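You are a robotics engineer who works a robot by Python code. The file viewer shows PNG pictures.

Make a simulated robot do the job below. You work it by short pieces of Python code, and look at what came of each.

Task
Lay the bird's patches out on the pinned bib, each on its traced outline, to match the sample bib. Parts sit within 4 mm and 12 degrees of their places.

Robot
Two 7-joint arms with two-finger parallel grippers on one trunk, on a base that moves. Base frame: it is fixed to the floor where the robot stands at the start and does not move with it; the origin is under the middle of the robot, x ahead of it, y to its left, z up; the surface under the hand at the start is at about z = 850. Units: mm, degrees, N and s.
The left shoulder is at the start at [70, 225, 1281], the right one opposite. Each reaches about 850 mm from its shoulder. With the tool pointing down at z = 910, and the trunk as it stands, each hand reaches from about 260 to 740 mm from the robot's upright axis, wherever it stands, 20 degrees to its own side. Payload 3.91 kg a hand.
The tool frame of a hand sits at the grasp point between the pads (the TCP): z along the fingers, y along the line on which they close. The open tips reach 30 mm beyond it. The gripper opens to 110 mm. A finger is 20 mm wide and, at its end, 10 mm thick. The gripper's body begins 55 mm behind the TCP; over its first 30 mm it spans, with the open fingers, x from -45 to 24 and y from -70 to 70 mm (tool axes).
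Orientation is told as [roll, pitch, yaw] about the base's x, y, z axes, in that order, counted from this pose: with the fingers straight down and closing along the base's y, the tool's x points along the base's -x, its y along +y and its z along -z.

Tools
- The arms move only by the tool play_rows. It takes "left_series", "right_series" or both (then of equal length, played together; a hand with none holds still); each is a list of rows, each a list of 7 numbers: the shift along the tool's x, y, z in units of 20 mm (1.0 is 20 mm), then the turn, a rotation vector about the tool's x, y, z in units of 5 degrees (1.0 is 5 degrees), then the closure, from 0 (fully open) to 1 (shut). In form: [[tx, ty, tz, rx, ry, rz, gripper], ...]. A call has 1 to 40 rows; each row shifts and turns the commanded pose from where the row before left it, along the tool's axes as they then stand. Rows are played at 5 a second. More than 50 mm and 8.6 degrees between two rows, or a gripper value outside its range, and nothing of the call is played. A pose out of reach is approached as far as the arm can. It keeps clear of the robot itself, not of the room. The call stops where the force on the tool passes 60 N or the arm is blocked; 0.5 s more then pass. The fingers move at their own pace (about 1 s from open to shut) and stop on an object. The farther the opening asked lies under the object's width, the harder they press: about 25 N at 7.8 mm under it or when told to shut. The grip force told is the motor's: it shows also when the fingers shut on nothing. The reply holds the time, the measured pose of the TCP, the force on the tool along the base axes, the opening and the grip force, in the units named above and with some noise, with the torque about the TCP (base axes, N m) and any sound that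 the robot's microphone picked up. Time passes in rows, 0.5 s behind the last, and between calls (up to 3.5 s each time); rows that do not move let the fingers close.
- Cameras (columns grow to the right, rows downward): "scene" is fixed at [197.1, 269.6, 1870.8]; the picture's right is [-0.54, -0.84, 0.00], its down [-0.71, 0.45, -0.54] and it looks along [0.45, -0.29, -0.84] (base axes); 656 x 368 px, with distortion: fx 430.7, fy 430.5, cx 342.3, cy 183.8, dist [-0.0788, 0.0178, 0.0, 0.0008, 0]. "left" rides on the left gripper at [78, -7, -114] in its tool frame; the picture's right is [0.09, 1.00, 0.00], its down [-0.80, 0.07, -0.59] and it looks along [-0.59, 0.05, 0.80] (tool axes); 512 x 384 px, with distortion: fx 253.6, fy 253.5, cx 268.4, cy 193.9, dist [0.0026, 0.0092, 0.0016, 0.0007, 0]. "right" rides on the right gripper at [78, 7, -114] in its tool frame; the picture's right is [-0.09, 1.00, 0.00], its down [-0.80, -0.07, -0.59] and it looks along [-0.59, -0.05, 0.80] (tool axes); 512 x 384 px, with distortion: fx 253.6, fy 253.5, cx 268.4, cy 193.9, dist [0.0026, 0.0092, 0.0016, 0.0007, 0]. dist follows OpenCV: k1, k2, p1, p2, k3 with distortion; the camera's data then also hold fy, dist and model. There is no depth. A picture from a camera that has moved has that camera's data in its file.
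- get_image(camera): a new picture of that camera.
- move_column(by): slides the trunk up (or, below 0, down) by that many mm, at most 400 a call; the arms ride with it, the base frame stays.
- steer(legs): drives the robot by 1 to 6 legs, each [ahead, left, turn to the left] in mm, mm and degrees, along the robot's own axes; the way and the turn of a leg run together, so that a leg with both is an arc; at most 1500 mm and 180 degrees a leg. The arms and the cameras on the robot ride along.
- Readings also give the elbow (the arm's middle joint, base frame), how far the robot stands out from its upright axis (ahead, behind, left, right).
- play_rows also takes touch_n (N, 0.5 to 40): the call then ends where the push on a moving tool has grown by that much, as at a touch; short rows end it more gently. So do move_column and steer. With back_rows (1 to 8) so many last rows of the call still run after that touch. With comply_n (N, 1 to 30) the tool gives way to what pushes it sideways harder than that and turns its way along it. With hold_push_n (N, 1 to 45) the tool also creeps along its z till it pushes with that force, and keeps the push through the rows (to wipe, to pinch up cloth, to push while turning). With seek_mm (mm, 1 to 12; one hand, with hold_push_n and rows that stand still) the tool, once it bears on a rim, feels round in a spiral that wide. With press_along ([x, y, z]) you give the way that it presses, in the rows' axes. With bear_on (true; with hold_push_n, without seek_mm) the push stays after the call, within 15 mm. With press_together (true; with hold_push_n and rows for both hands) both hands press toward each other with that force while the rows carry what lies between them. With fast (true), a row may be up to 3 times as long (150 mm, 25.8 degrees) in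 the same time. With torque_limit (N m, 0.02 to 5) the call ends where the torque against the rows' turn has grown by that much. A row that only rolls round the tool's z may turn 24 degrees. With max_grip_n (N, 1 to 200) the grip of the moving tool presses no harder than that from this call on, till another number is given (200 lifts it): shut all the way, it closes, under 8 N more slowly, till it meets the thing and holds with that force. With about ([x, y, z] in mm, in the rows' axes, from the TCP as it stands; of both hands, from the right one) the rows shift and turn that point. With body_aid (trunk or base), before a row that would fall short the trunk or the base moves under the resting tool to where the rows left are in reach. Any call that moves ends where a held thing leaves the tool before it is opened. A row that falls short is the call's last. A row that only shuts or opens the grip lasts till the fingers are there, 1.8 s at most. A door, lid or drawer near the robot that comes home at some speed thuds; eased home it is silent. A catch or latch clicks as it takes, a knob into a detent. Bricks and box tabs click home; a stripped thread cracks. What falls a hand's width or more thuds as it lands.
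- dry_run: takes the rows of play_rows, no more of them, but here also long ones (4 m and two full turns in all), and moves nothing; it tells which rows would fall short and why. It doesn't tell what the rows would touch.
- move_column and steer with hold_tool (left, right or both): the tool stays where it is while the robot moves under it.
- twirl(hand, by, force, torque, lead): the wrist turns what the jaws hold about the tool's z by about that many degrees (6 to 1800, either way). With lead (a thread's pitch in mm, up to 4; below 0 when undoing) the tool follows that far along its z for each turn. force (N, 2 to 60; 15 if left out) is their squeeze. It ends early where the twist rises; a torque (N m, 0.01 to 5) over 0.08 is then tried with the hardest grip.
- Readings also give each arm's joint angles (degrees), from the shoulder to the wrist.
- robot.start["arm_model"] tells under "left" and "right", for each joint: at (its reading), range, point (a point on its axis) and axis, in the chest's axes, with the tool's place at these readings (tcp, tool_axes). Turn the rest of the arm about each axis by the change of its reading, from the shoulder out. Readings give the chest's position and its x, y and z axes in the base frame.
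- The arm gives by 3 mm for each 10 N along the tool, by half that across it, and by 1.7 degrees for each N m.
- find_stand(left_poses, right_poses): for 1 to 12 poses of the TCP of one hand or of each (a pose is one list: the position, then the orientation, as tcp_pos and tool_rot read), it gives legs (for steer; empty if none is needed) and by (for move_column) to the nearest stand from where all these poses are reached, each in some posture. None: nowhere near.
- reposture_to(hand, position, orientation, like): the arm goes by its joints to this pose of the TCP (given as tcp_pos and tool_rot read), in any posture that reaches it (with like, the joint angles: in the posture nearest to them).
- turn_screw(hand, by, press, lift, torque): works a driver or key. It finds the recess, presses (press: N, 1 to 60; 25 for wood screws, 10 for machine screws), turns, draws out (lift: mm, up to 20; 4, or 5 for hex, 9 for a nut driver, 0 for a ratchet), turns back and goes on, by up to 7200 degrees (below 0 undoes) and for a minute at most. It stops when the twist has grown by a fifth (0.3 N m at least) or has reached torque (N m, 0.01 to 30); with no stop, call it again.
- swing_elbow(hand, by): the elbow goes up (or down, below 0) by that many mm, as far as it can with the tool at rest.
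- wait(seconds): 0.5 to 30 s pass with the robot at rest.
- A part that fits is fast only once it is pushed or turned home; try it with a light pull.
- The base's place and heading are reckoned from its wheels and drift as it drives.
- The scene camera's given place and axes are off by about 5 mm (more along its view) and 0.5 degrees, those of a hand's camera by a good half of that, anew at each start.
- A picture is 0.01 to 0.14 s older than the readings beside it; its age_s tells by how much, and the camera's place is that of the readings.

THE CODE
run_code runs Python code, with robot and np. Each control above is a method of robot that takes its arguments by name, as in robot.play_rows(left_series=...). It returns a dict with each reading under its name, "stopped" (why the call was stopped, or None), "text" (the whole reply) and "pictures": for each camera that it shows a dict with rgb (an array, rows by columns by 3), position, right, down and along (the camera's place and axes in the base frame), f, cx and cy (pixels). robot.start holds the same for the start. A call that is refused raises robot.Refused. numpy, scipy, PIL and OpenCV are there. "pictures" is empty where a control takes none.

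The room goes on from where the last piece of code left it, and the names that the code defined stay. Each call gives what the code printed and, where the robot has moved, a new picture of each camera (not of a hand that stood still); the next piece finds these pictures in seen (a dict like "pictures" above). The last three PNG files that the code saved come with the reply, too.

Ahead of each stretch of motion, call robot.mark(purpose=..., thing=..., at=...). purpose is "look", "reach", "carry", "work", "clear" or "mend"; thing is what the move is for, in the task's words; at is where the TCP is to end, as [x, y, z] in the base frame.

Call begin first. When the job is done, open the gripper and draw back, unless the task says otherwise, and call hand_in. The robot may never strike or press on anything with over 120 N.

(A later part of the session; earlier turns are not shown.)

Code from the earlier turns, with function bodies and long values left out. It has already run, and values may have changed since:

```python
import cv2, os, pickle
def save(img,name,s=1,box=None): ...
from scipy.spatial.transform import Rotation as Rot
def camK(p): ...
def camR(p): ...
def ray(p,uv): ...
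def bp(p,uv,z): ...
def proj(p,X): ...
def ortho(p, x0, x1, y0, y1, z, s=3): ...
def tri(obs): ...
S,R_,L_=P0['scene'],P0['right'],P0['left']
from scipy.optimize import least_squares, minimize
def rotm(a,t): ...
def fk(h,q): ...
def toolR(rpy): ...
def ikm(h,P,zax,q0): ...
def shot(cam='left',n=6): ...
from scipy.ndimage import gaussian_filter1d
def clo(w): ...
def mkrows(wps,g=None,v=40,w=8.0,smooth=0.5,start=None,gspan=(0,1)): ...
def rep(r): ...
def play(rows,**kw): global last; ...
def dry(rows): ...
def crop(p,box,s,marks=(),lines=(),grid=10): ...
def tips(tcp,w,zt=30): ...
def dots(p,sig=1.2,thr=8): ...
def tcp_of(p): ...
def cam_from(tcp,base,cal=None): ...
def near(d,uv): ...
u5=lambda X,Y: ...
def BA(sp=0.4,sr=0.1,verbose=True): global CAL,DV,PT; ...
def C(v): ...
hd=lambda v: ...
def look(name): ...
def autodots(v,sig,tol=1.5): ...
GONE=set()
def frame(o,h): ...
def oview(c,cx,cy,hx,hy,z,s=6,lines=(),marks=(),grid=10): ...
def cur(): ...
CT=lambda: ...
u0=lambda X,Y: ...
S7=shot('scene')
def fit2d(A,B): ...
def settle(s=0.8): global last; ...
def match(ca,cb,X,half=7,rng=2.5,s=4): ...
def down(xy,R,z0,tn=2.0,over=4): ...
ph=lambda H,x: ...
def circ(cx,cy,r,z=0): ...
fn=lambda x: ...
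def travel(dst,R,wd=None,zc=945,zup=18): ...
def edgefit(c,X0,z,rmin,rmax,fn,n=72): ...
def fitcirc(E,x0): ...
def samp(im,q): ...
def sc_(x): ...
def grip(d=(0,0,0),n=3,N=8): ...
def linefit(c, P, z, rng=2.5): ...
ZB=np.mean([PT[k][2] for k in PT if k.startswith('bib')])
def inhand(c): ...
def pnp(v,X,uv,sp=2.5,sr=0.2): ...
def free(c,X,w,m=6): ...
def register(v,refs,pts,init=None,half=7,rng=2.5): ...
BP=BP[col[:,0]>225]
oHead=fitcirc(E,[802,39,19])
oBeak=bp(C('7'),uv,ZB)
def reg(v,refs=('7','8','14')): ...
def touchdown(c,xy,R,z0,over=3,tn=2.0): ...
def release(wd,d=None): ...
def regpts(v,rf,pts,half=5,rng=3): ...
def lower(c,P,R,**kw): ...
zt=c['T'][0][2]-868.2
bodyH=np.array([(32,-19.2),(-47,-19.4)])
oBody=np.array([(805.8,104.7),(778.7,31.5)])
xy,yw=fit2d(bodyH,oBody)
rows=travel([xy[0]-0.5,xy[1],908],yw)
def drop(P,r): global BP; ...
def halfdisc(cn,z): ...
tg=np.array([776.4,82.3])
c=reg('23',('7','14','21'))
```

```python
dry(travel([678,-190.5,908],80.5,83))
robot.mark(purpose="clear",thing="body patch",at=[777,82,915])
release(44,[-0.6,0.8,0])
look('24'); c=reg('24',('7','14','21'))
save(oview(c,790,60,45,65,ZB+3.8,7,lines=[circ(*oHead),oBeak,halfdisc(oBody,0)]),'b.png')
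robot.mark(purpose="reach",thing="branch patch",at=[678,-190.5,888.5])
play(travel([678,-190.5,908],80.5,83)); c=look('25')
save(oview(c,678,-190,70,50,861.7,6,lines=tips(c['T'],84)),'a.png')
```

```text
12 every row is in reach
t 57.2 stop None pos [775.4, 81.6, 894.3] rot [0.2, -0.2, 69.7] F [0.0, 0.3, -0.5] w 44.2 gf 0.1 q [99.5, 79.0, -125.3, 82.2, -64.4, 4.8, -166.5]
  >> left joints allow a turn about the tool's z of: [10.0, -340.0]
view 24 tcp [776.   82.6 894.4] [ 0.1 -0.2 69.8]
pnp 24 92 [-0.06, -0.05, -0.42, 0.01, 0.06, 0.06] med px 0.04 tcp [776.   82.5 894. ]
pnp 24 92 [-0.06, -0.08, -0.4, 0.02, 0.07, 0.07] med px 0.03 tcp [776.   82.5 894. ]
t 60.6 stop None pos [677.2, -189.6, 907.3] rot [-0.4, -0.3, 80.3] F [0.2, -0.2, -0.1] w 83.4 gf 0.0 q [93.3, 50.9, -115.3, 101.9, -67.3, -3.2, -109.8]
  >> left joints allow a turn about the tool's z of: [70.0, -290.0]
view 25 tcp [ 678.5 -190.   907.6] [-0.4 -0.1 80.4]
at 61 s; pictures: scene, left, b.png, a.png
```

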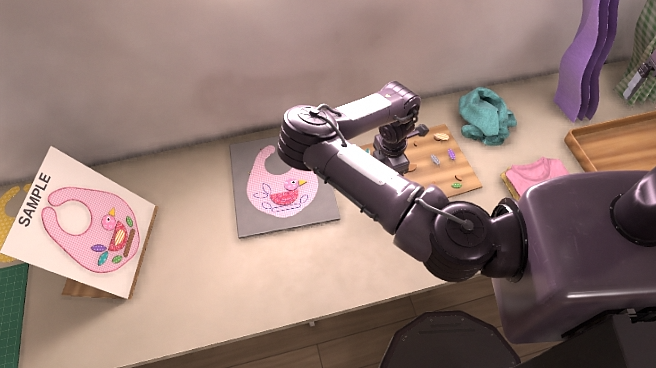

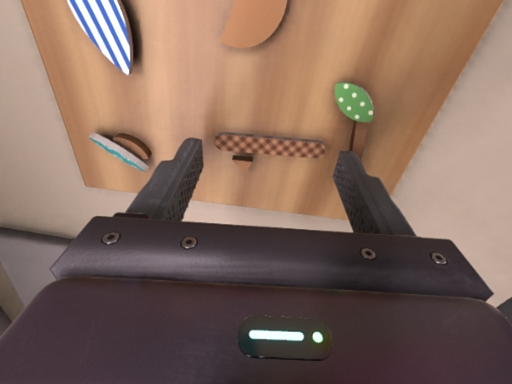

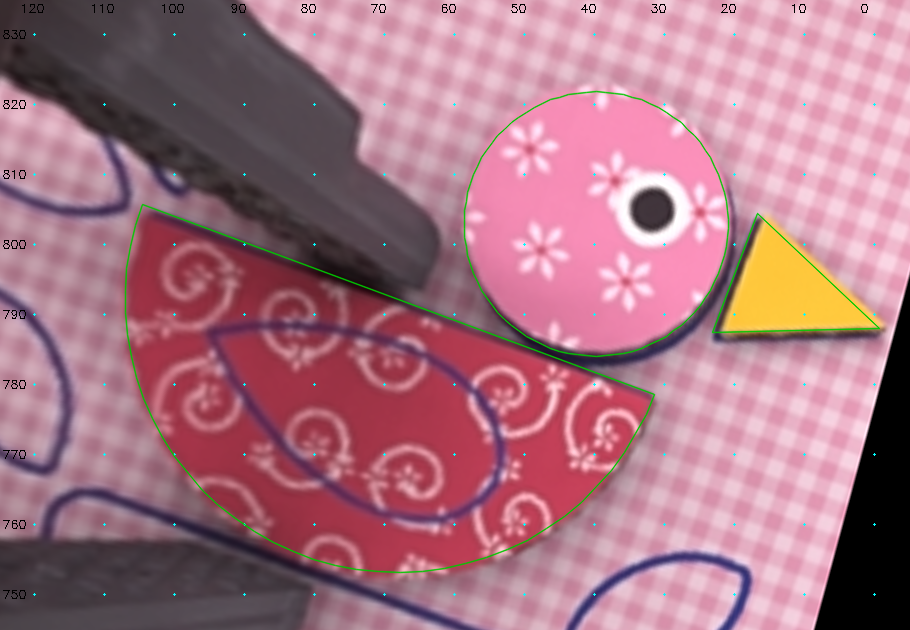

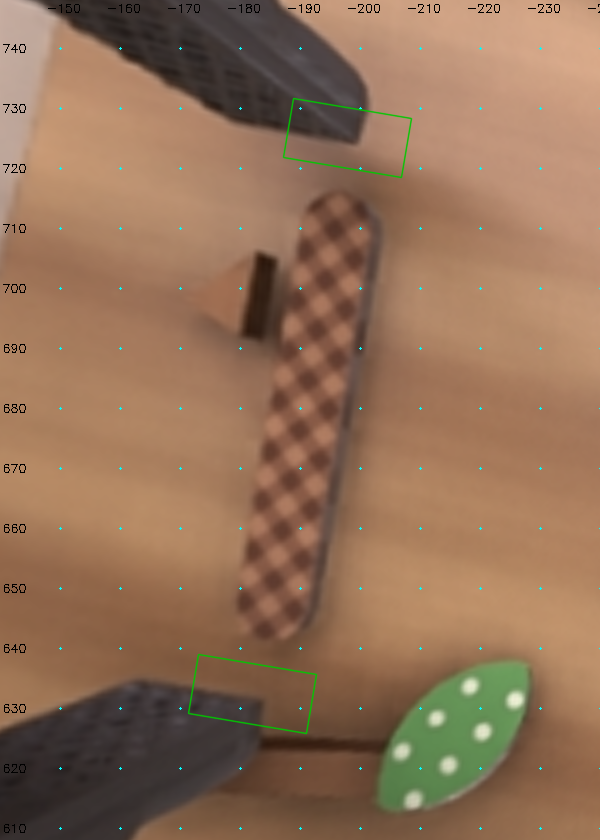

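```python
brP=np.array([(708,-195),(695,-193),(680,-190.7),(665,-188),(649,-185.5)],float); brP=np.c_[brP,np.full(5,861.7)]
touchdown(c,[679.3,-190.5],80.7,888)
look('26'); c=regpts('26','25',brP,half=8,rng=3)
save(oview(c,678,-190,70,50,861.7,6,lines=tips(c['T'],84)),'a.png')
```

```text
t 63.3 stop stopped in row 11 (left hand): the force on the tool changed by as much as was asked; the commanded pose now lies on the row's line, as far along as the tool got pos [678.9, -190.8, 887.5] rot [0.4, -0.1, 80.3] F [-0.2, 0.3, -0.6] w 83.4 gf 0.1 q [92.4, 49.3, -117.5, 99.6, -64.4, -2.5, -110.5]
  >> left joints allow a turn about the tool's z of: [70.0, -290.0]
  >> stopped in row 11 (left hand): the force on the tool changed by as much as was asked; the commanded pose now lies on the row's line, as far along as the tool got
view 26 tcp [ 677.7 -191.1  888. ] [ 0.5  0.1 80.4]
pnp 26 5 [1.84, 0.0, 1.3, -0.0, -0.01, 0.01] med px 0.03 tcp [ 679.6 -191.1  889.3]
pnp 26 5 [1.84, -0.0, 1.31, -0.0, -0.01, 0.01] med px 0.03 tcp [ 679.6 -191.1  889.3]
at 63 s; pictures: scene, left, a.png
```

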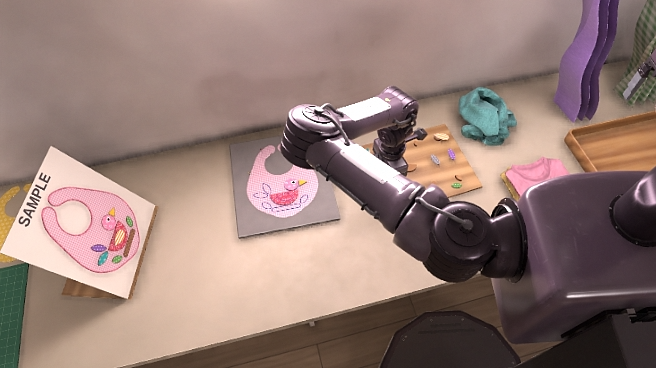

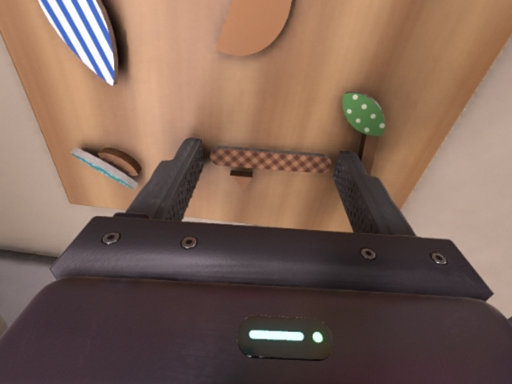

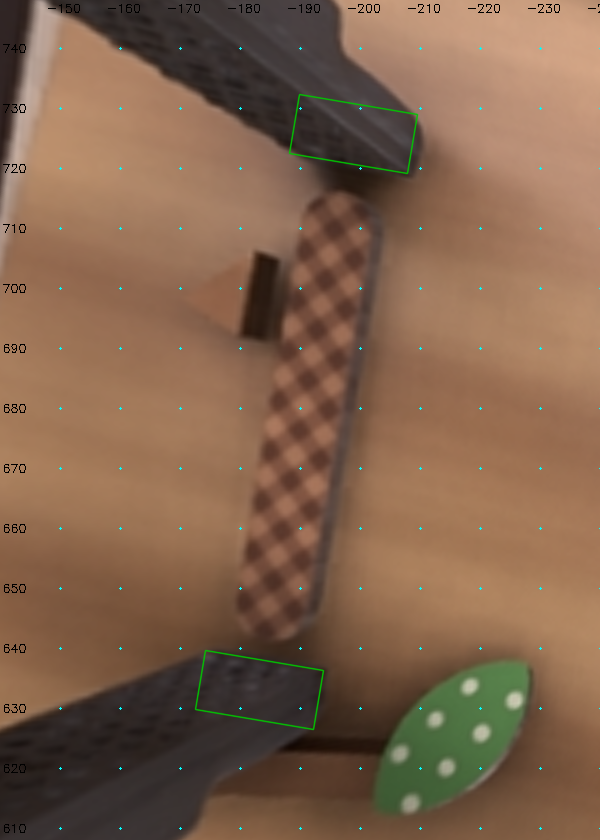

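```python
grip(n=6,N=8); c=look('27')
zt=26.3
def xf(P,x): return np.c_[P[:,:2]@rotm([0,0,1],np.radians(x[2]))[:2,:2].T+np.array(x[:2]),np.zeros(len(P))]
def stadium(L,W):
    t=np.linspace(-np.pi/2,np.pi/2,10); a=L/2-W/2; s=np.linspace(a,-a,22)[1:-1]
    h=np.r_[np.c_[a+W/2*np.cos(t),W/2*np.sin(t)],np.c_[s,np.full(20,W/2)]]; return np.r_[h,-h]
def lens(L,W,e=0.75):
    s=np.cos(np.linspace(0,np.pi,25))[:-1]; h=np.c_[L/2*s,W/2*(1-s*s)**e]; return np.r_[h,-h]
def pdist(E,P):
    A=P[:,:2]; B=np.roll(A,-1,0); d=B-A; t=np.clip(((E[:,None,:2]-A)*d).sum(2)/np.maximum((d*d).sum(1),1e-9),0,1)
    r=E[:,None,:2]-A-t[...,None]*d; n=np.linalg.norm(r,axis=2); i=n.argmin(1); k=np.arange(len(E))
    return n[k,i]*np.sign(r[k,i,0]*d[i,1]-r[k,i,1]*d[i,0])
def fitout(shape,x0,views,z=None):
    x=np.array(x0,float)
    for it in range(2):
        E=np.vstack([linefit(C(v),xf(shape(*x[3:]),x),ZB if z is None else z).reshape(-1,3) for v in views])
        s=least_squares(lambda x:pdist(E,xf(shape(*x[3:]),x)),x,loss='cauchy',f_scale=0.3); x=s.x
    print(len(E),np.round(x,2).tolist(),round(np.median(np.abs(s.fun)),2)); return x
vs=['7','8','14','21','23','24']
O={}
O['branch']=fitout(stadium,[748.4,84,69.6,75,11.5],vs)
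O['leafR']=fitout(lens,[746.5,31,-63,30,16,.75],vs)
O['leafL']=fitout(lens,[781.5,126.5,23,30,16,.75],vs)
O['purple']=fitout(lens,[829,102,2,40,17,.75],vs)
O['teal']=fitout(lens,[818.5,125,53,40,17,.75],vs)
OL={k:xf((stadium if k=='branch' else lens)(*x[3:]),x) for k,x in O.items()}
save(np.hstack([oview(C(v),790,85,70,75,ZB,4,grid=20,lines=OL.values()) for v in ['14','24']]),'b.png')
save(oview(inhand(c),0,0,25,55,-zt,9),'a.png')
```

```text
t 65.4 stop None pos [678.6, -191.1, 887.6] rot [0.3, -0.1, 80.7] F [-0.3, 0.4, 1.1] w 75.0 gf 6.7 q [92.3, 49.3, -117.5, 99.6, -64.4, -2.6, -110.1]
  >> left joints allow a turn about the tool's z of: [70.0, -290.0]
view 27 tcp [ 679.1 -191.9  889.9] [ 0.3 -0.  80.5]
167 [748.0, 85.59, 69.64, 75.3, 11.88] 0.02
code43:9: RuntimeWarning: divide by zero encountered in power
  s=np.cos(np.linspace(0,np.pi,25))[:-1]; h=np.c_[L/2*s,W/2*(1-s*s)**e]; return np.r_[h,-h]
numpy/_core/_methods.py:51: RuntimeWarning: invalid value encountered in reduce
  return umr_sum(a, axis, dtype, out, keepdims, initial, where)
code43:11: RuntimeWarning: invalid value encountered in divide
  A=P[:,:2]; B=np.roll(A,-1,0); d=B-A; t=np.clip(((E[:,None,:2]-A)*d).sum(2)/np.maximum((d*d).sum(1),1e-9),0,1)
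288 [746.38, 32.08, -64.8, 29.5, 15.81, 0.71] 0.03
174 [781.72, 127.25, 23.7, 29.38, 15.82, 0.71] 0.08
81 [828.79, 102.51, 1.26, 39.37, 16.64, 0.71] 0.1
62 [818.26, 125.78, 54.91, 38.73, 16.95, 0.71] 0.07
at 65 s; pictures: scene, left, b.png, a.png
```

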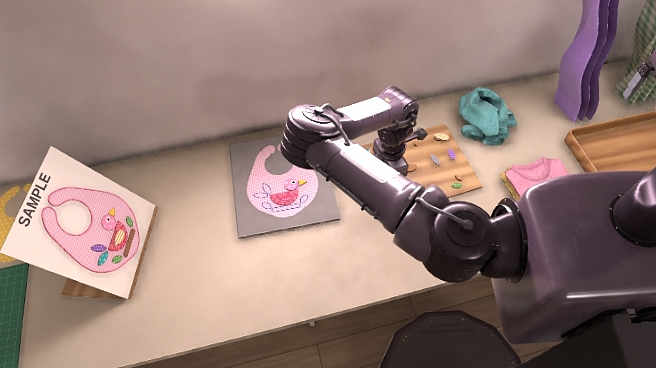

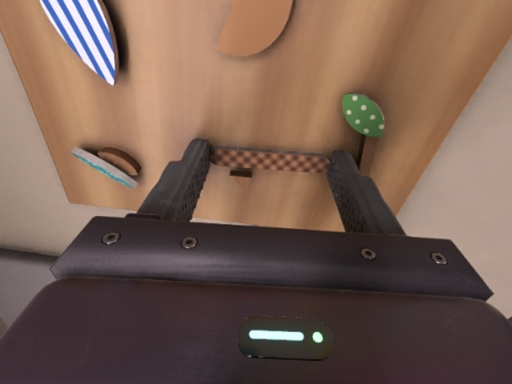

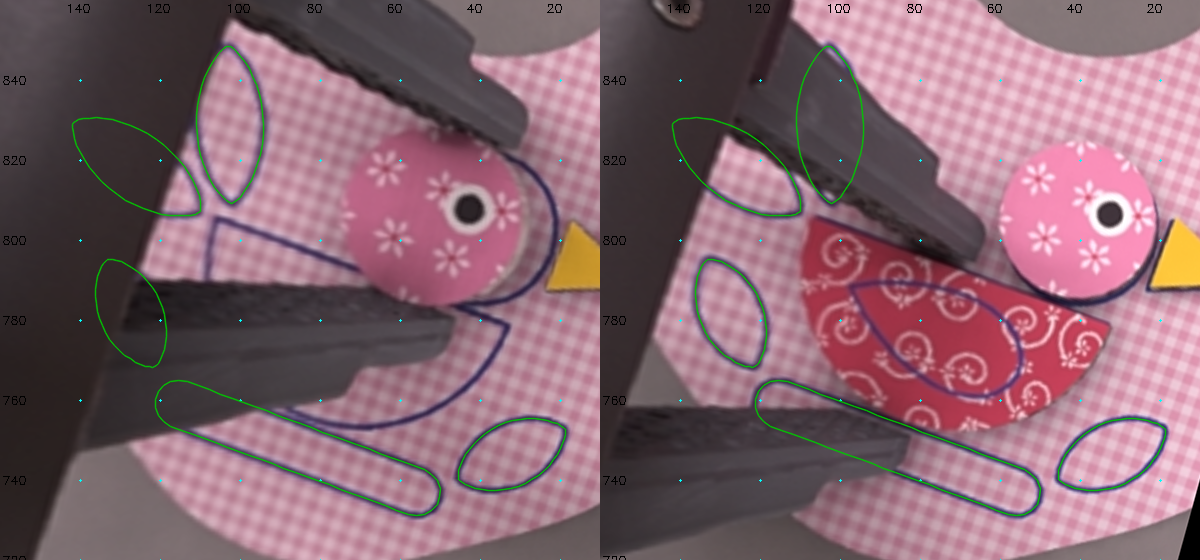

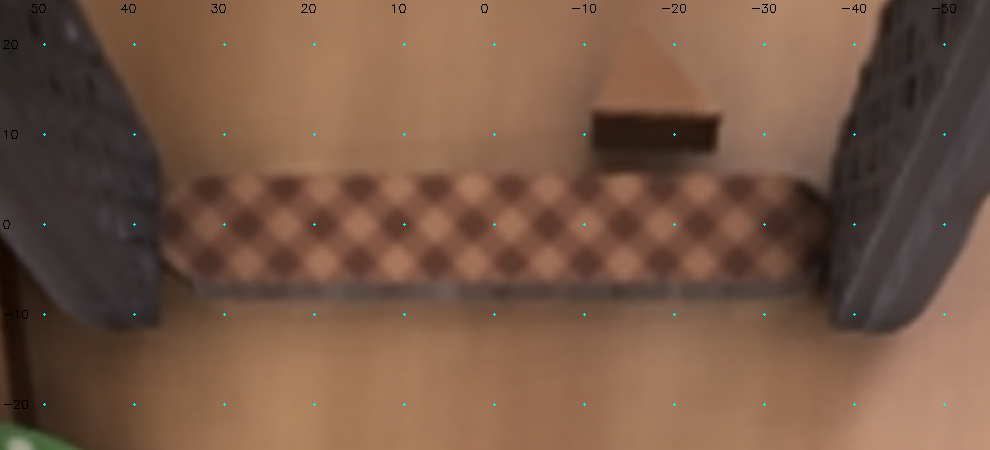

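```python
tg=np.array([746.6,86.1])
rows=travel([tg[0],tg[1],903],159.6); dry(rows)
robot.mark(purpose="carry",thing="branch patch",at=[746.6,86.1,893])
play(rows); look('28')
def free(c,X,w,m=6):
    q=proj(c,X); ok=(q[:,0]>m+6)&(q[:,0]<506-m)&(q[:,1]>m+6)&(q[:,1]<205+0.05*q[:,0]-m)
    hw=w*0.85+18+np.clip(q[:,1]-140,0,None)*(0.3+w*0.006)
    return ok&~((np.abs(q[:,0]-271)<hw+m)&(q[:,1]>130-m))
REF=('7','14','21')
c=reg('28',REF)
save(oview(inhand(c),0,0,25,55,-zt,8),'b.png')
save(oview(c,790,80,70,85,ZB,6,lines=list(OL.values())+[halfdisc(oBody,0)]),'a.png')
```

```text
15 every row is in reach
t 69.5 stop None pos [744.0, 87.9, 901.7] rot [-0.1, 0.0, 159.4] F [-0.1, 0.3, 0.2] w 75.0 gf 6.7 q [91.5, 86.4, -113.0, 89.9, -68.3, 0.0, -77.2]
  >> left joints allow a turn about the tool's z of: [90.0, -250.0]
view 28 tcp [744.3  88.9 902.2] [ -0.    0.2 159.3]
pnp 28 36 [0.64, -0.77, -0.66, 0.06, 0.06, 0.12] med px 0.05 tcp [744.9  88.1 901.6]
pnp 28 36 [0.58, -0.79, -0.72, 0.03, 0.06, 0.15] med px 0.04 tcp [744.8  88.1 901.5]
at 70 s; pictures: scene, left, b.png, a.png
```

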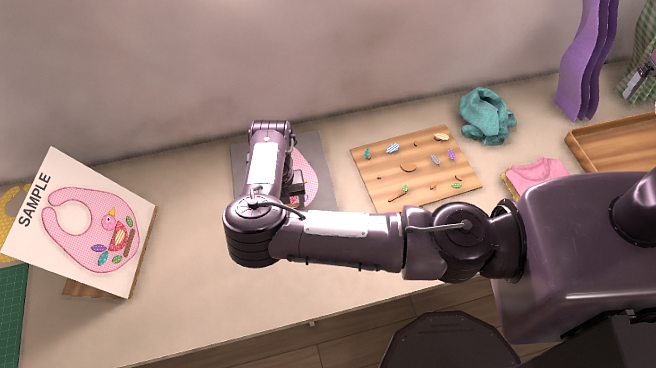

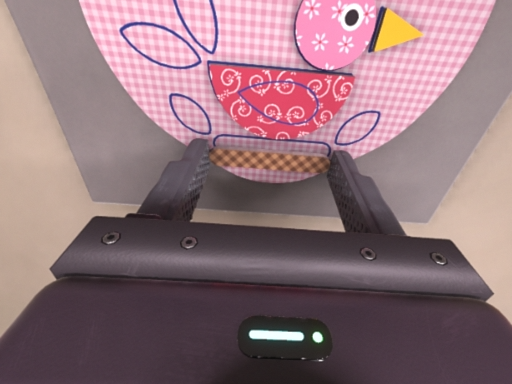

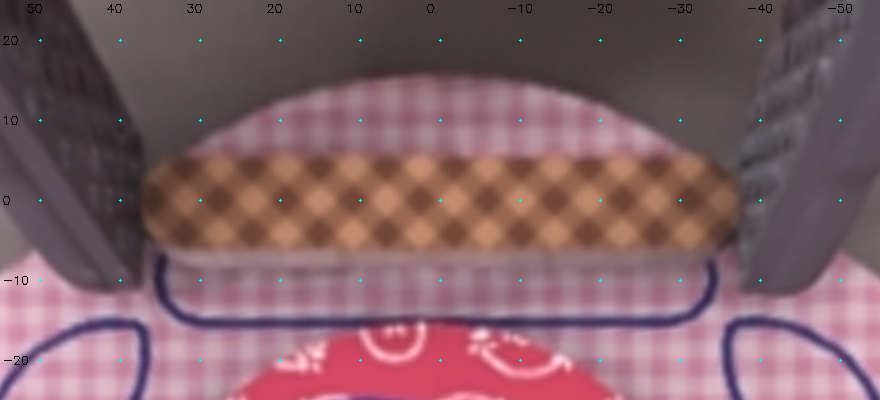

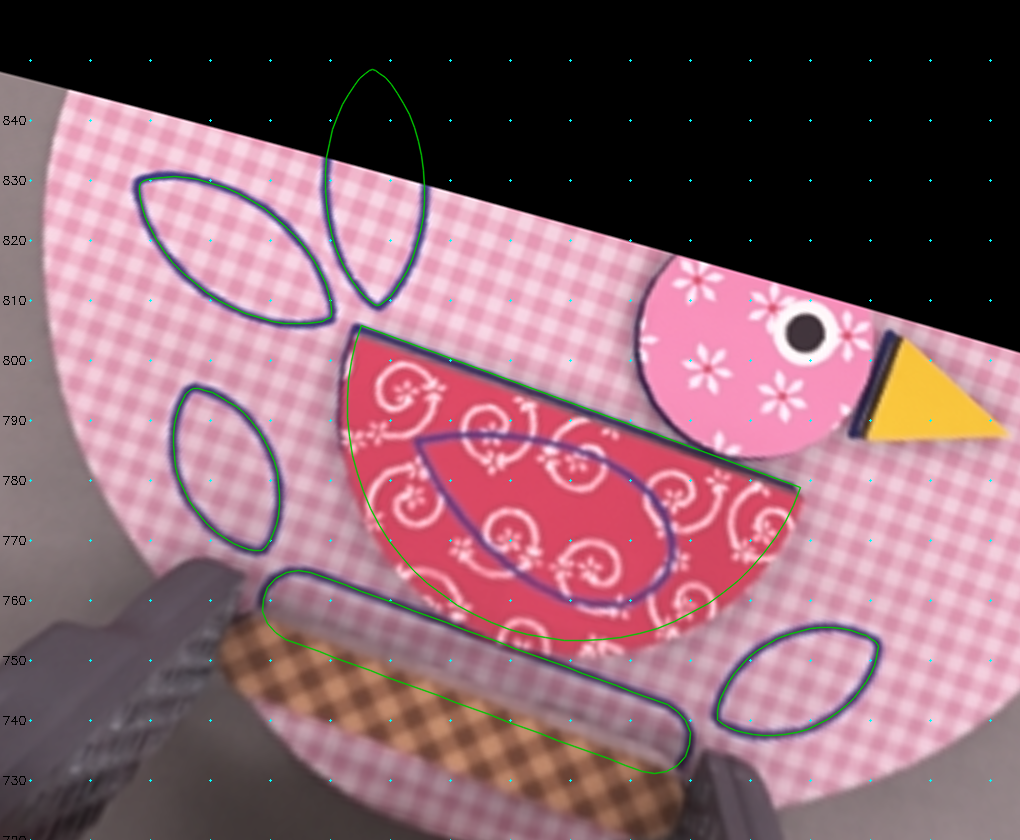

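```python
touchdown(c,[746.7,86.0],159.6,ZB+30)
REF=('14','21','28')
look('29'); c=reg('29',REF)
O['teal']=fitout(lens,O['teal'],['14','21','24','28','29']); O['leafL']=fitout(lens,O['leafL'],['21','24','28','29'])
OL={k:xf((stadium if k=='branch' else lens)(*x[3:]),x) for k,x in O.items()}
save(oview(c,770,80,45,65,ZB+3.8,7,lines=list(OL.values())+[halfdisc(oBody,0)]),'a.png')
def around(v,X,r=35,size=420):
    cc=C(v) if isinstance(v,str) else v
    q=proj(cc,X)[0]; d=(np.array(X)-cc['position'])@cc['along']; h=int(r*cc['f']/d)
    b=(max(0,int(q[0])-h),max(0,int(q[1])-h)); b=(min(b[0],cc['rgb'].shape[1]-2*h),b[1]); b=b+(b[0]+2*h,b[1]+2*h)
    return cv2.resize(crop(cc,b,size/(2*h)),(size,size))
Xt=[780,-195,865]
save(np.vstack([np.hstack([around(v,Xt,28) for v in ['1','25','26']]),np.hstack([around(v,Xt,28) for v in [R_,S7,'27']])]),'b.png')
Xw=[715,-418,865]
save(np.vstack([np.hstack([around(v,Xw,32) for v in ['1','2','3']]),np.hstack([around(v,Xw,32) for v in [R_,S7,'0']])]),'c.png')
```

```text
t 71.4 stop stopped in row 7 (left hand): the force on the tool changed by as much as was asked; the commanded pose now lies on the row's line, as far along as the tool got pos [746.0, 84.2, 893.9] rot [0.0, 0.0, 159.9] F [-0.5, 0.3, 1.1] w 75.0 gf 6.7 q [90.4, 85.2, -113.5, 89.1, -66.8, 0.3, -76.2]
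  >> left joints allow a turn about the tool's z of: [90.0, -250.0]
  >> stopped in row 7 (left hand): the force on the tool changed by as much as was asked; the commanded pose now lies on the row's line, as far along as the tool got
view 29 tcp [745.8  85.3 893.9] [ -0.1   0.1 159.9]
pnp 29 55 [0.61, -0.3, -0.19, -0.08, 0.04, 0.12] med px 0.03 tcp [746.4  85.  893.7]
pnp 29 55 [0.61, -0.3, -0.18, -0.08, 0.05, 0.12] med px 0.02 tcp [746.4  85.  893.7]
140 [818.31, 125.91, 54.67, 39.23, 16.98, 0.73] 0.07
174 [781.7, 127.29, 23.84, 29.4, 15.8, 0.71] 0.02
at 71 s; pictures: scene, left, a.png, b.png, c.png
```

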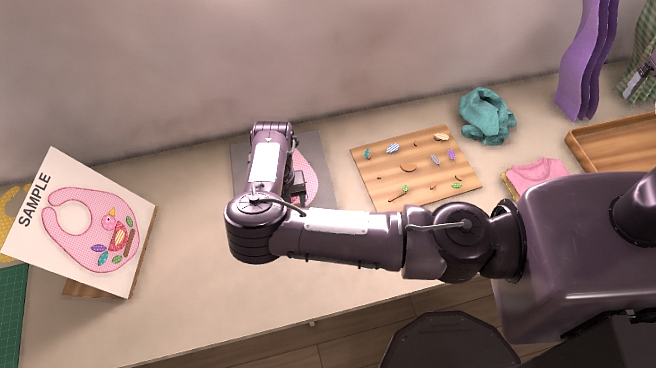

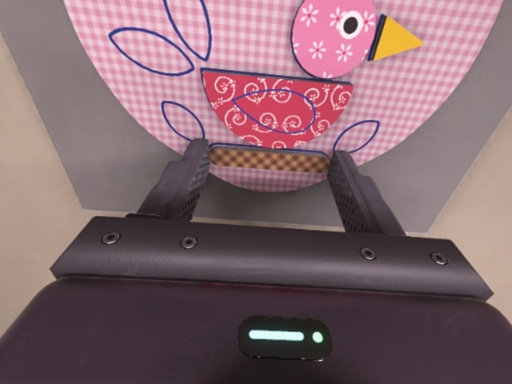

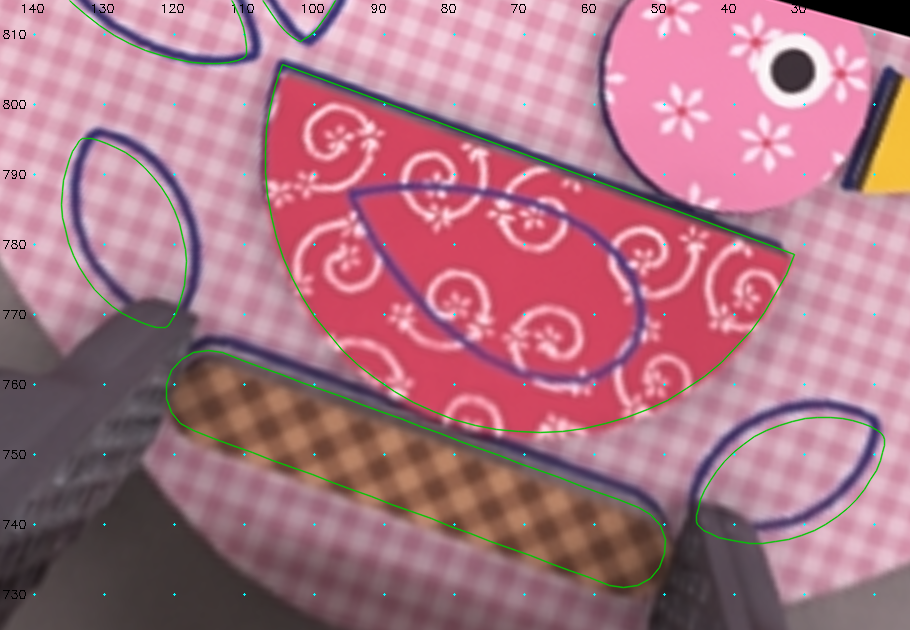

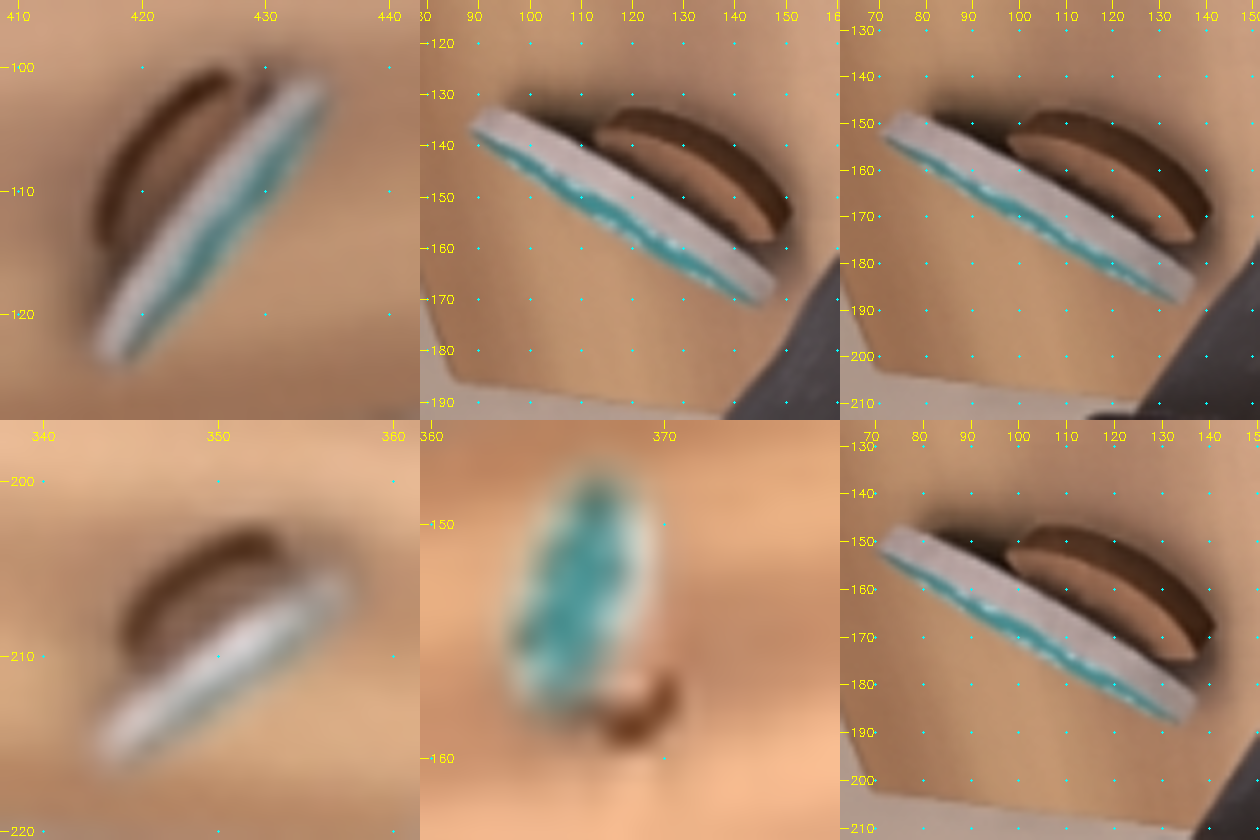

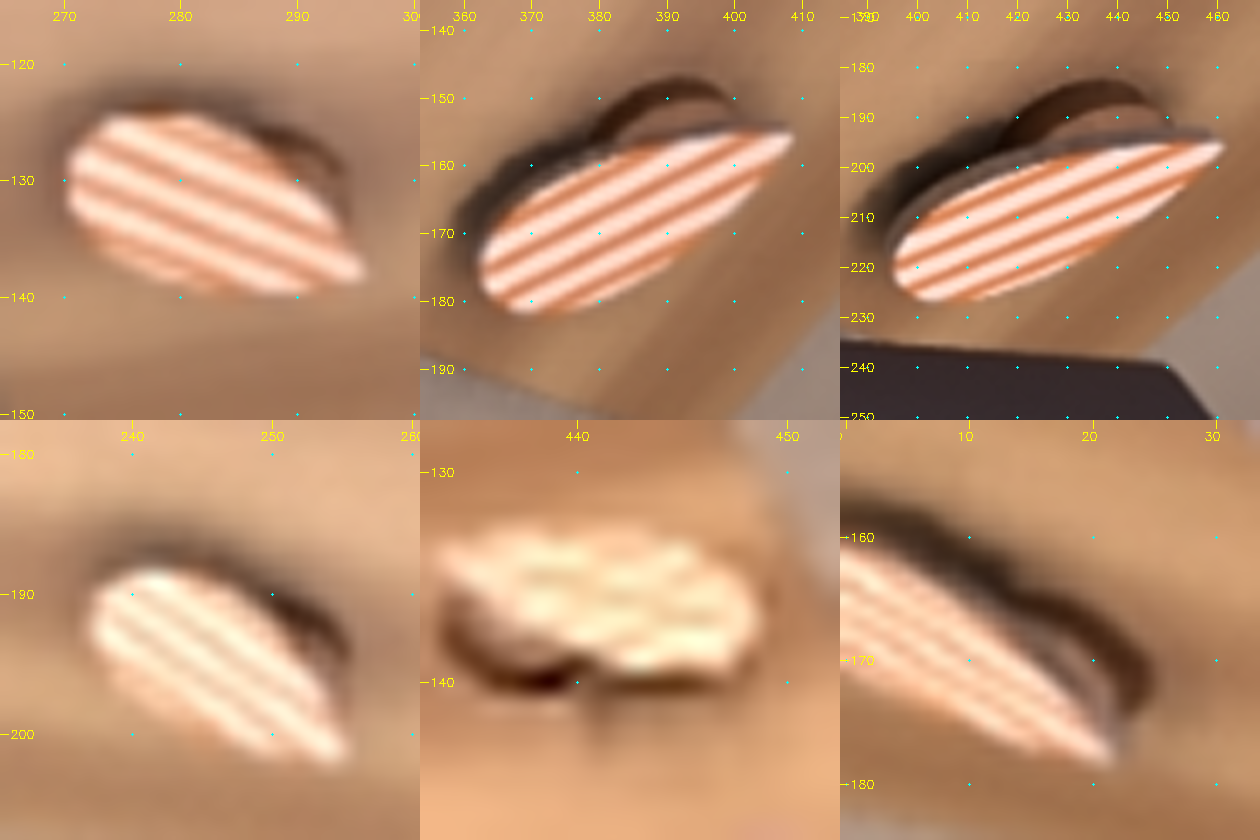

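```python
# wing shape from its traced outline on the body
def dropshape(L,W,a,b):
    s=(1-np.cos(np.linspace(0,np.pi,31)))/2; y=s**a*(1-s)**b; y=y/((a/(a+b))**a*(b/(a+b))**b)*W/2
    h=np.c_[L*(s-.5),-y]; return np.r_[h[:-1],(h*[1,-1])[::-1][:-1]]
def linefit2(c,P,z,rng=2.0):
    T=np.roll(P,-1,0)-np.roll(P,1,0); N=np.c_[T[:,1],-T[:,0]]; N/=np.linalg.norm(N,axis=1)[:,None]
    out=[]; rr=np.arange(-rng,rng+.01,0.1)
    for p,n in zip(P,N):
        X=np.c_[p[:2]+rr[:,None]*n,np.full(len(rr),z)]; d=gaussian_filter1d(samp(c['rgb'],proj(c,X))[:,0],3); i=d.argmin()
        if 2<i<len(rr)-3: out.append(X[i])
    return np.array(out)
x=np.array([776.5,73,62,46,24,0.5,0.85])
for it in range(3):
    E=np.vstack([linefit2(C(v),xf(dropshape(*x[3:]),x),ZB+4) for v in ['24','28','29']])
    s=least_squares(lambda x:pdist(E,xf(dropshape(*x[3:]),x)),x,loss='cauchy',f_scale=0.3,bounds=([-np.inf]*5+[.2,.2],[np.inf]*5+[2,2])); x=s.x
print(np.round(x,2).tolist(),np.median(np.abs(s.fun))); O['wing']=x; SH={'wing':dropshape(*x[3:]),'teal':lens(39.3,16.8,.71),'leaf':lens(29.5,15.8,.71)}
OL['wing']=xf(SH['wing'],x)
def pose3(x): return Rot.from_rotvec(np.radians([x[4],x[5],0])).as_matrix()@rotm([0,0,1],np.radians(x[3]))
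def xf3(P,x,dz=0): return np.c_[P[:,:2],np.full(len(P),dz)]@pose3(x).T+np.array(x[:3])
TH=3.9
def fit3(sh,x0,obs,floor=857.7,wf=2):
    def res(x):
        r=[pdist(np.array(uv,float),proj(cc,xf3(sh,x))) for cc,uv in obs]
        return np.r_[np.concatenate(r),wf*(xf3(sh,x,-TH)[:,2].min()-floor)]
    s=least_squares(res,x0,loss='soft_l1',f_scale=0.5); x=s.x; n=pose3(x)[:,2]
    print(np.round(x,1).tolist(),'tilt',np.degrees(np.arccos(n[2])),'toward',hd(n),'res',np.median(np.abs(s.fun)),'low',xf3(sh,x,-TH)[:,2].min()); return x
ow=[(C('1'),[(270.2,130),(273,124.8),(279,123.8),(285,126),(291.5,131),(295.9,137.8),(288,139.8),(280,139),(273.5,136)]),
    (C('2'),[(362.2,175),(367,167),(375,161.3),(385,157),(397,155),(408.8,155.7),(400,166),(390,174.5),(380,180),(369,182)]),
    (C('3'),[(395,220),(400,211.5),(412,203),(427,197.3),(445,195),(461.5,195.8),(447,209),(432,219.5),(418,225),(403,226.8)])]
xw=fit3(SH['wing'],[715,-418,866,35,15,15],ow)
ot=[(C('25'),[(88.3,135.8),(100,141.5),(118,152),(134,163),(145.8,171.7),(134,167.3),(118,158.3),(100,145.7)]),
    (C('26'),[(70.5,151.8),(85,158),(105,168.5),(122,179.3),(134.6,188.9),(122,184.3),(105,175.3),(85,162.2)]),
    (C('1'),[(435.2,102.6),(426.3,112.3),(418.7,124.2),(428.2,114.3)])]
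xt=fit3(SH['teal'],[780,-195,867,-35,-40,30],ot)
def around(v,X,r=35,size=420,lines=()):
    cc=C(v) if isinstance(v,str) else v
    q=proj(cc,X)[0]; d=(np.array(X)-cc['position'])@cc['along']; h=int(r*cc['f']/d)
    b=(max(0,int(q[0])-h),max(0,int(q[1])-h)); b=(min(b[0],cc['rgb'].shape[1]-2*h),b[1]); b=b+(b[0]+2*h,b[1]+2*h)
    return cv2.resize(crop(cc,b,size/(2*h),lines=[proj(cc,l) for l in lines]),(size,size))
both=lambda sh,x:[xf3(sh,x),xf3(sh,x,-TH)]
save(np.vstack([np.hstack([around(v,xt[:3],28,lines=both(SH['teal'],xt)) for v in ['1','25','26']]),np.hstack([around(v,xw[:3],32,lines=both(SH['wing'],xw)) for v in ['1','2','3']])]),'a.png')
save(np.vstack([np.hstack([around(v,[625,-216,865],25) for v in vv]) for vv in (['1','18','19'],['25','26','12'])]),'b.png')
```

```text
[776.53, 74.42, 61.91, 45.37, 22.83, 0.51, 0.88] 0.09109029103627887
[713.4, -417.4, 866.2, 47.8, -1.5, -11.8] tilt 11.890771217994502 toward 172.62944707083489 res 0.4012562984838879 low 858.8656667322323
[780.6, -194.8, 866.9, -50.8, -39.3, 44.7] tilt 59.5131646907573 toward 41.35881448928275 res 0.22193921158588475 low 857.7086128908795
at 71 s; pictures: a.png, b.png
```

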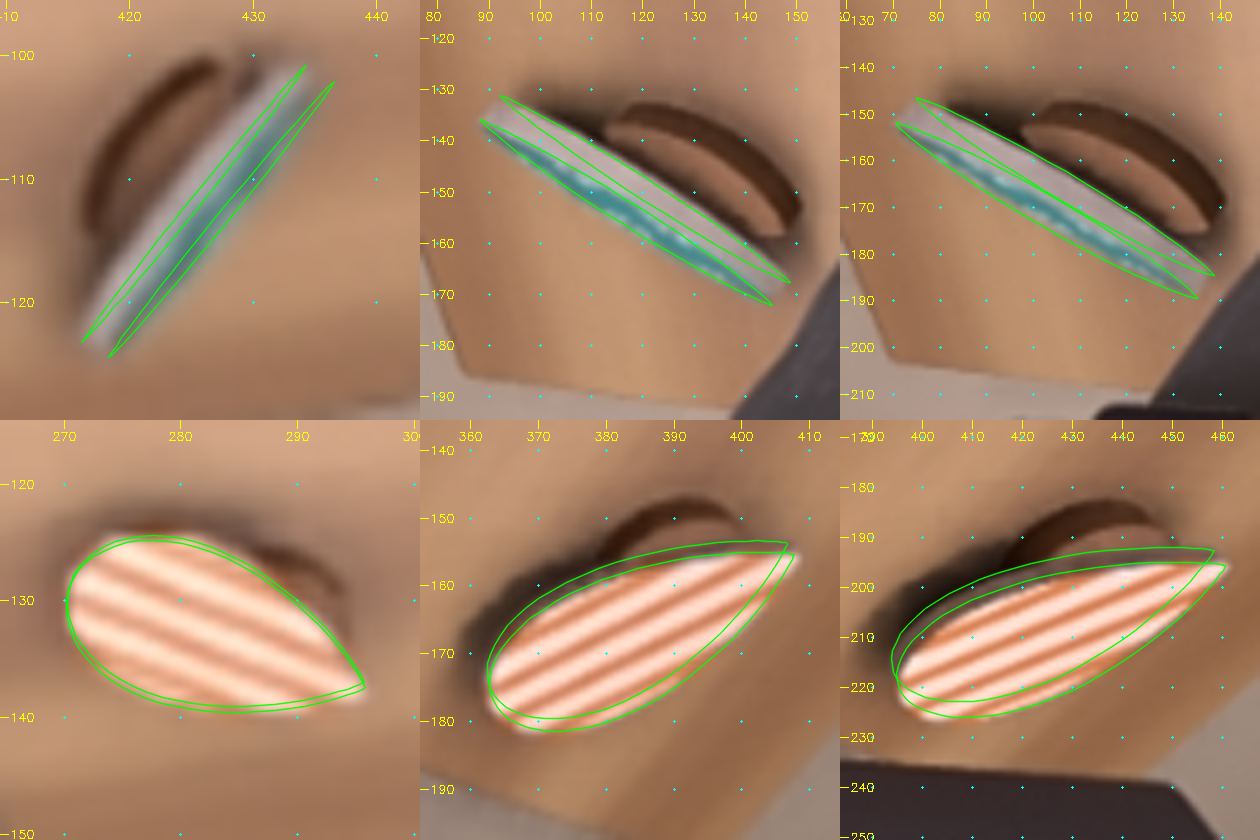

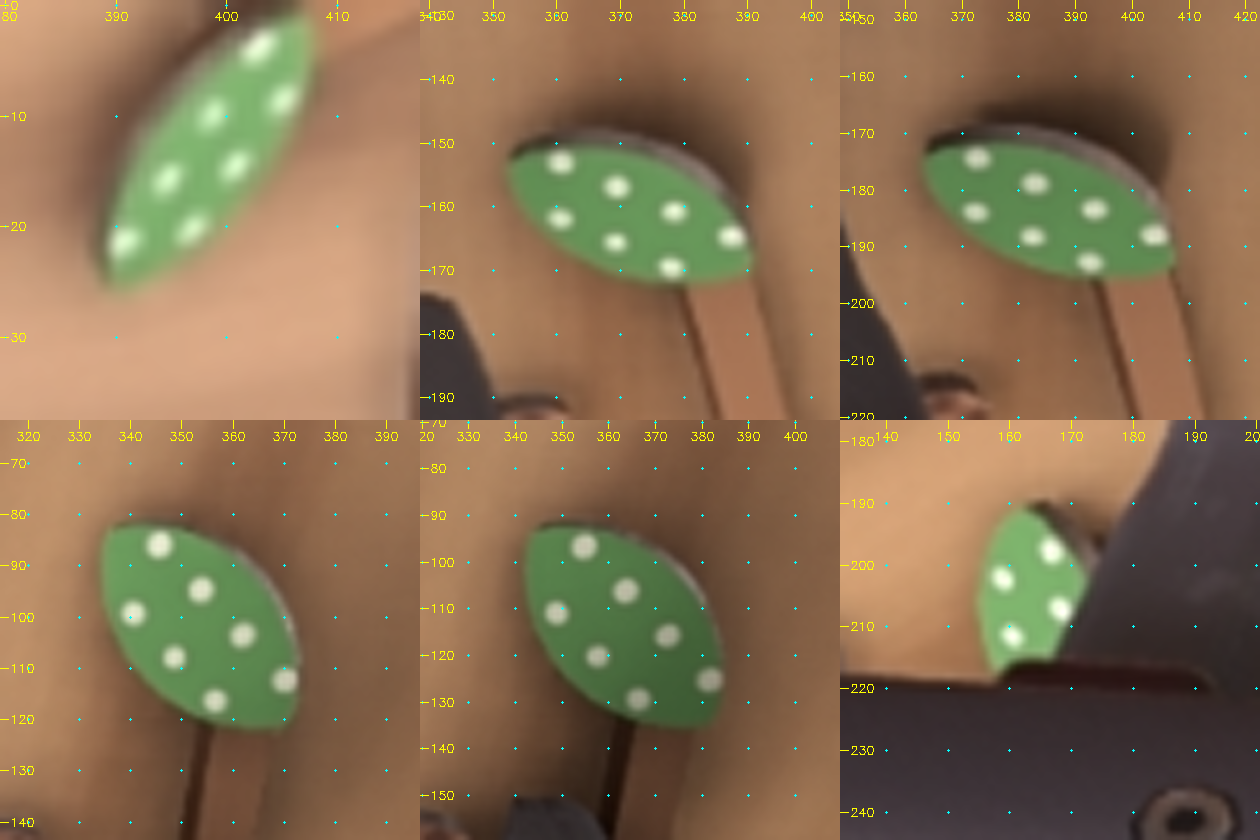

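```python
def RT(yaw,pitch=0,roll=0): return toolR([roll,pitch,yaw])
u2=lambda h:np.array([np.cos(np.radians(h)),np.sin(np.radians(h)),0])
Rw=RT(47.8-180,7); print('tool up',-Rw[:,2].round(3), hd(-Rw[:,2]))
gw=xf3(np.array([[-6,0]]),xw,-TH/2)[0]; tipc=np.array([gw[0],gw[1],859.3]); Pw=tipc-Rw[:,2]*30; print(Pw)
rows=travel(Pw+[0,0,26],Rw,36); dry(rows)
dry(mkrows([(Pw+[0,0,40],Rw),(Pw,Rw)]))
```

```text
tool up [-0.1 -0.1  1. ] -132.2
[ 707.4 -424.6  889.1]
18 every row is in reach
15 every row is in reach
at 71 s; pictures: scene
```

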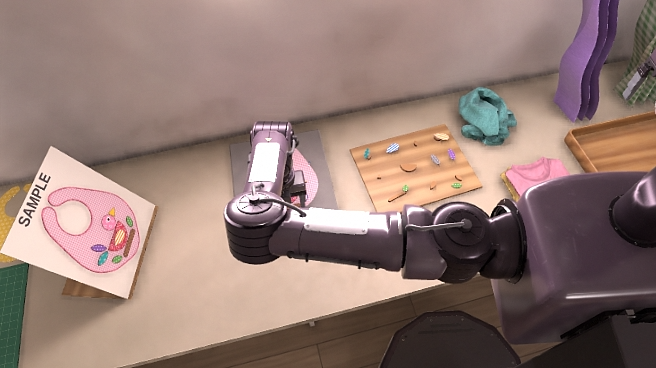

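```python
robot.mark(purpose="clear",thing="branch patch",at=[746.6,86,915])
release(83,[0.3,0.6,0])
look('30'); c=reg('30',REF)
save(oview(c,760,80,35,55,ZB+3.8,7,lines=list(OL.values())+[halfdisc(oBody,0)]),'b.png')
robot.mark(purpose="reach",thing="wing patch",at=[float(v) for v in Pw])
play(travel(Pw+[0,0,26],Rw,36)); settle(0.6); c=look('31')
save(around('31',xw[:3],45,900,lines=both(SH['wing'],xw)),'a.png')
```

```text
t 72.4 stop None pos [747.1, 85.3, 895.0] rot [0.0, -0.1, 159.9] F [0.3, 0.7, 0.3] w 83.3 gf 0.1 q [90.3, 85.2, -113.5, 88.9, -66.9, 0.5, -76.4]
  >> left joints allow a turn about the tool's z of: [90.0, -250.0]
view 30 tcp [745.3  86.2 895.2] [ -0.   -0.  159.9]
pnp 30 52 [1.47, -0.61, -1.64, -0.07, -0.0, 0.08] med px 0.06 tcp [746.8  85.6 893.6]
pnp 30 52 [1.49, -0.58, -1.62, -0.1, 0.03, 0.07] med px 0.03 tcp [746.8  85.7 893.6]
t 76.6 stop None pos [707.7, -426.9, 913.7] rot [-0.2, 7.0, -132.3] F [-0.1, -0.3, 0.1] w 38.2 gf 0.1 q [89.4, -2.1, -118.3, 45.5, -73.0, 13.4, 37.7]
  >> left joints allow a turn about the tool's z of: [230.0, -140.0]
t 77.2 stop None pos [707.3, -427.0, 914.2] rot [-0.3, 7.1, -132.4] F [0.8, 0.5, -0.4] w 38.2 gf 0.1 q [89.5, -2.0, -118.3, 45.7, -73.2, 13.3, 37.7]
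view 31 tcp [ 705.8 -427.   913.9] [  -0.3    7.4 -132.4]
at 77 s; pictures: scene, left, b.png, a.png
```

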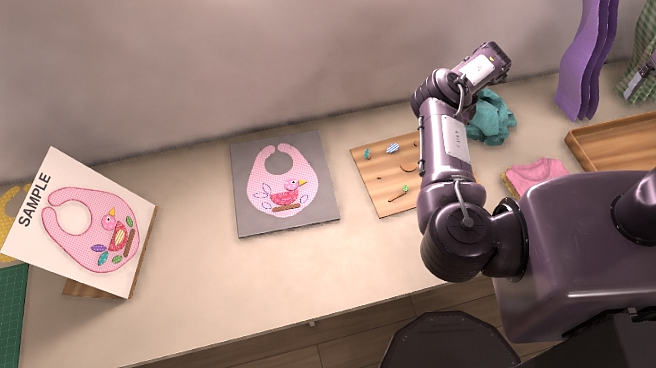

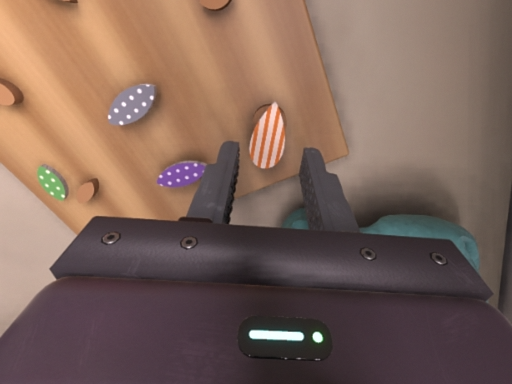

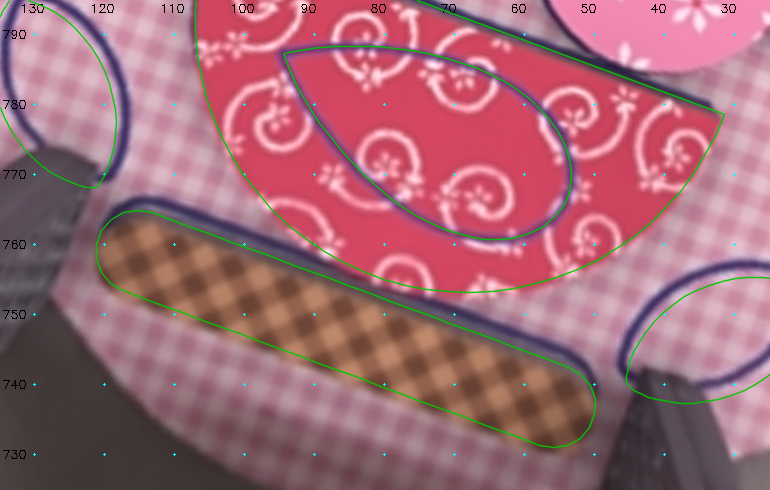

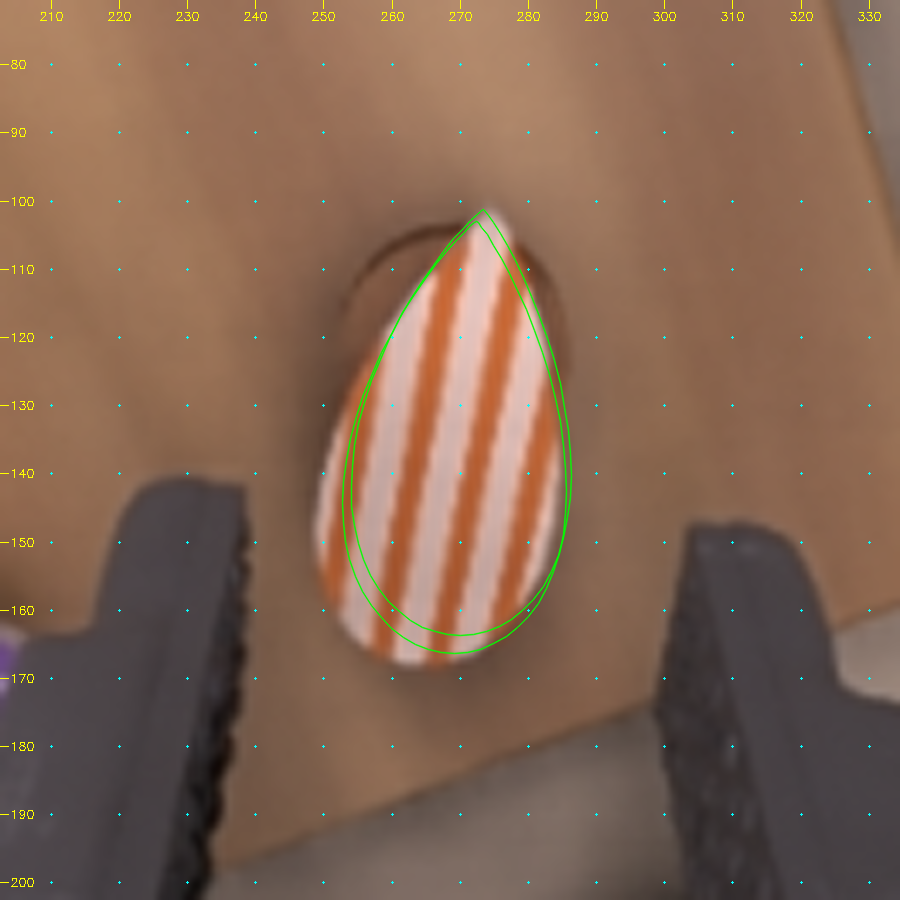

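```python
def regdots(v,sig=1.5,tol=3.0):
    for it in range(2):
        c=C(v); d=dots(c,sig); X=[];U=[]
        for k in PT:
            if k.startswith(('leafA','purple','grey')) and not k.startswith(tuple(GONE) or ('#',)):
                q0=proj(c,PT[k])[0]; q=near(d,q0)
                if np.linalg.norm(q-q0)*((PT[k]-c['position'])@c['along'])/253<(tol if it==0 else 1): X.append(PT[k]);U.append(q)
        pnp(v,np.array(X),np.array(U))
    return C(v)
c=regdots('31')
ow4=ow+[(c,[(273.8,100.7),(266,110),(258.5,121),(252.5,132),(248.7,147),(251.7,160),(257,166),(264,168),(272,166),(279,160),(283.5,150),(284.8,140),(284,128),(281,115),(277.8,106)])]
def res(x):
    sh=dropshape(x[6],x[7],.51,.88)
    return np.concatenate([pdist(np.array(uv,float),proj(cc,xf3(sh,x))) for cc,uv in ow4])
s=least_squares(res,np.r_[xw,46,23],loss='soft_l1',f_scale=.5); print(s.x,np.median(np.abs(s.fun)))
xw=s.x[:6]; SH['wing']=dropshape(*s.x[6:],.51,.88); n=pose3(xw)[:,2]; print(np.degrees(np.arccos(n[2])),hd(n),xf3(SH['wing'],xw,-TH)[:,2].min())
Rx=pose3(xw); print('axis',hd(Rx[:,0]),np.degrees(np.arcsin(Rx[2,0])),'roll',np.degrees(np.arcsin(Rx[2,1])))
print(xf3(np.array([[-6,12],[-6,-12]]),xw))
save(np.hstack([around(v,xw[:3],32,lines=both(SH['wing'],xw)) for v in ['2','3','31']]),'a.png')
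```

```text
pnp 31 17 [0.45, -0.23, 0.87, 0.02, 0.14, -0.08] med px 0.07 tcp [ 706.2 -427.2  914.8]
pnp 31 17 [0.45, -0.23, 0.87, 0.02, 0.14, -0.08] med px 0.07 tcp [ 706.2 -427.2  914.8]
[ 713.2 -416.7  867.2   42.1   -2.1   -1.6   47.    24. ] 0.18284702423613752
2.652133875213211 127.1926688028203 862.7225572329695
axis 42.08435070574245 -0.22631397025803393 roll -2.64244647611866
[[ 700.8 -411.9  866.6]
 [ 716.8 -429.7  867.7]]
at 77 s; pictures: a.png
```

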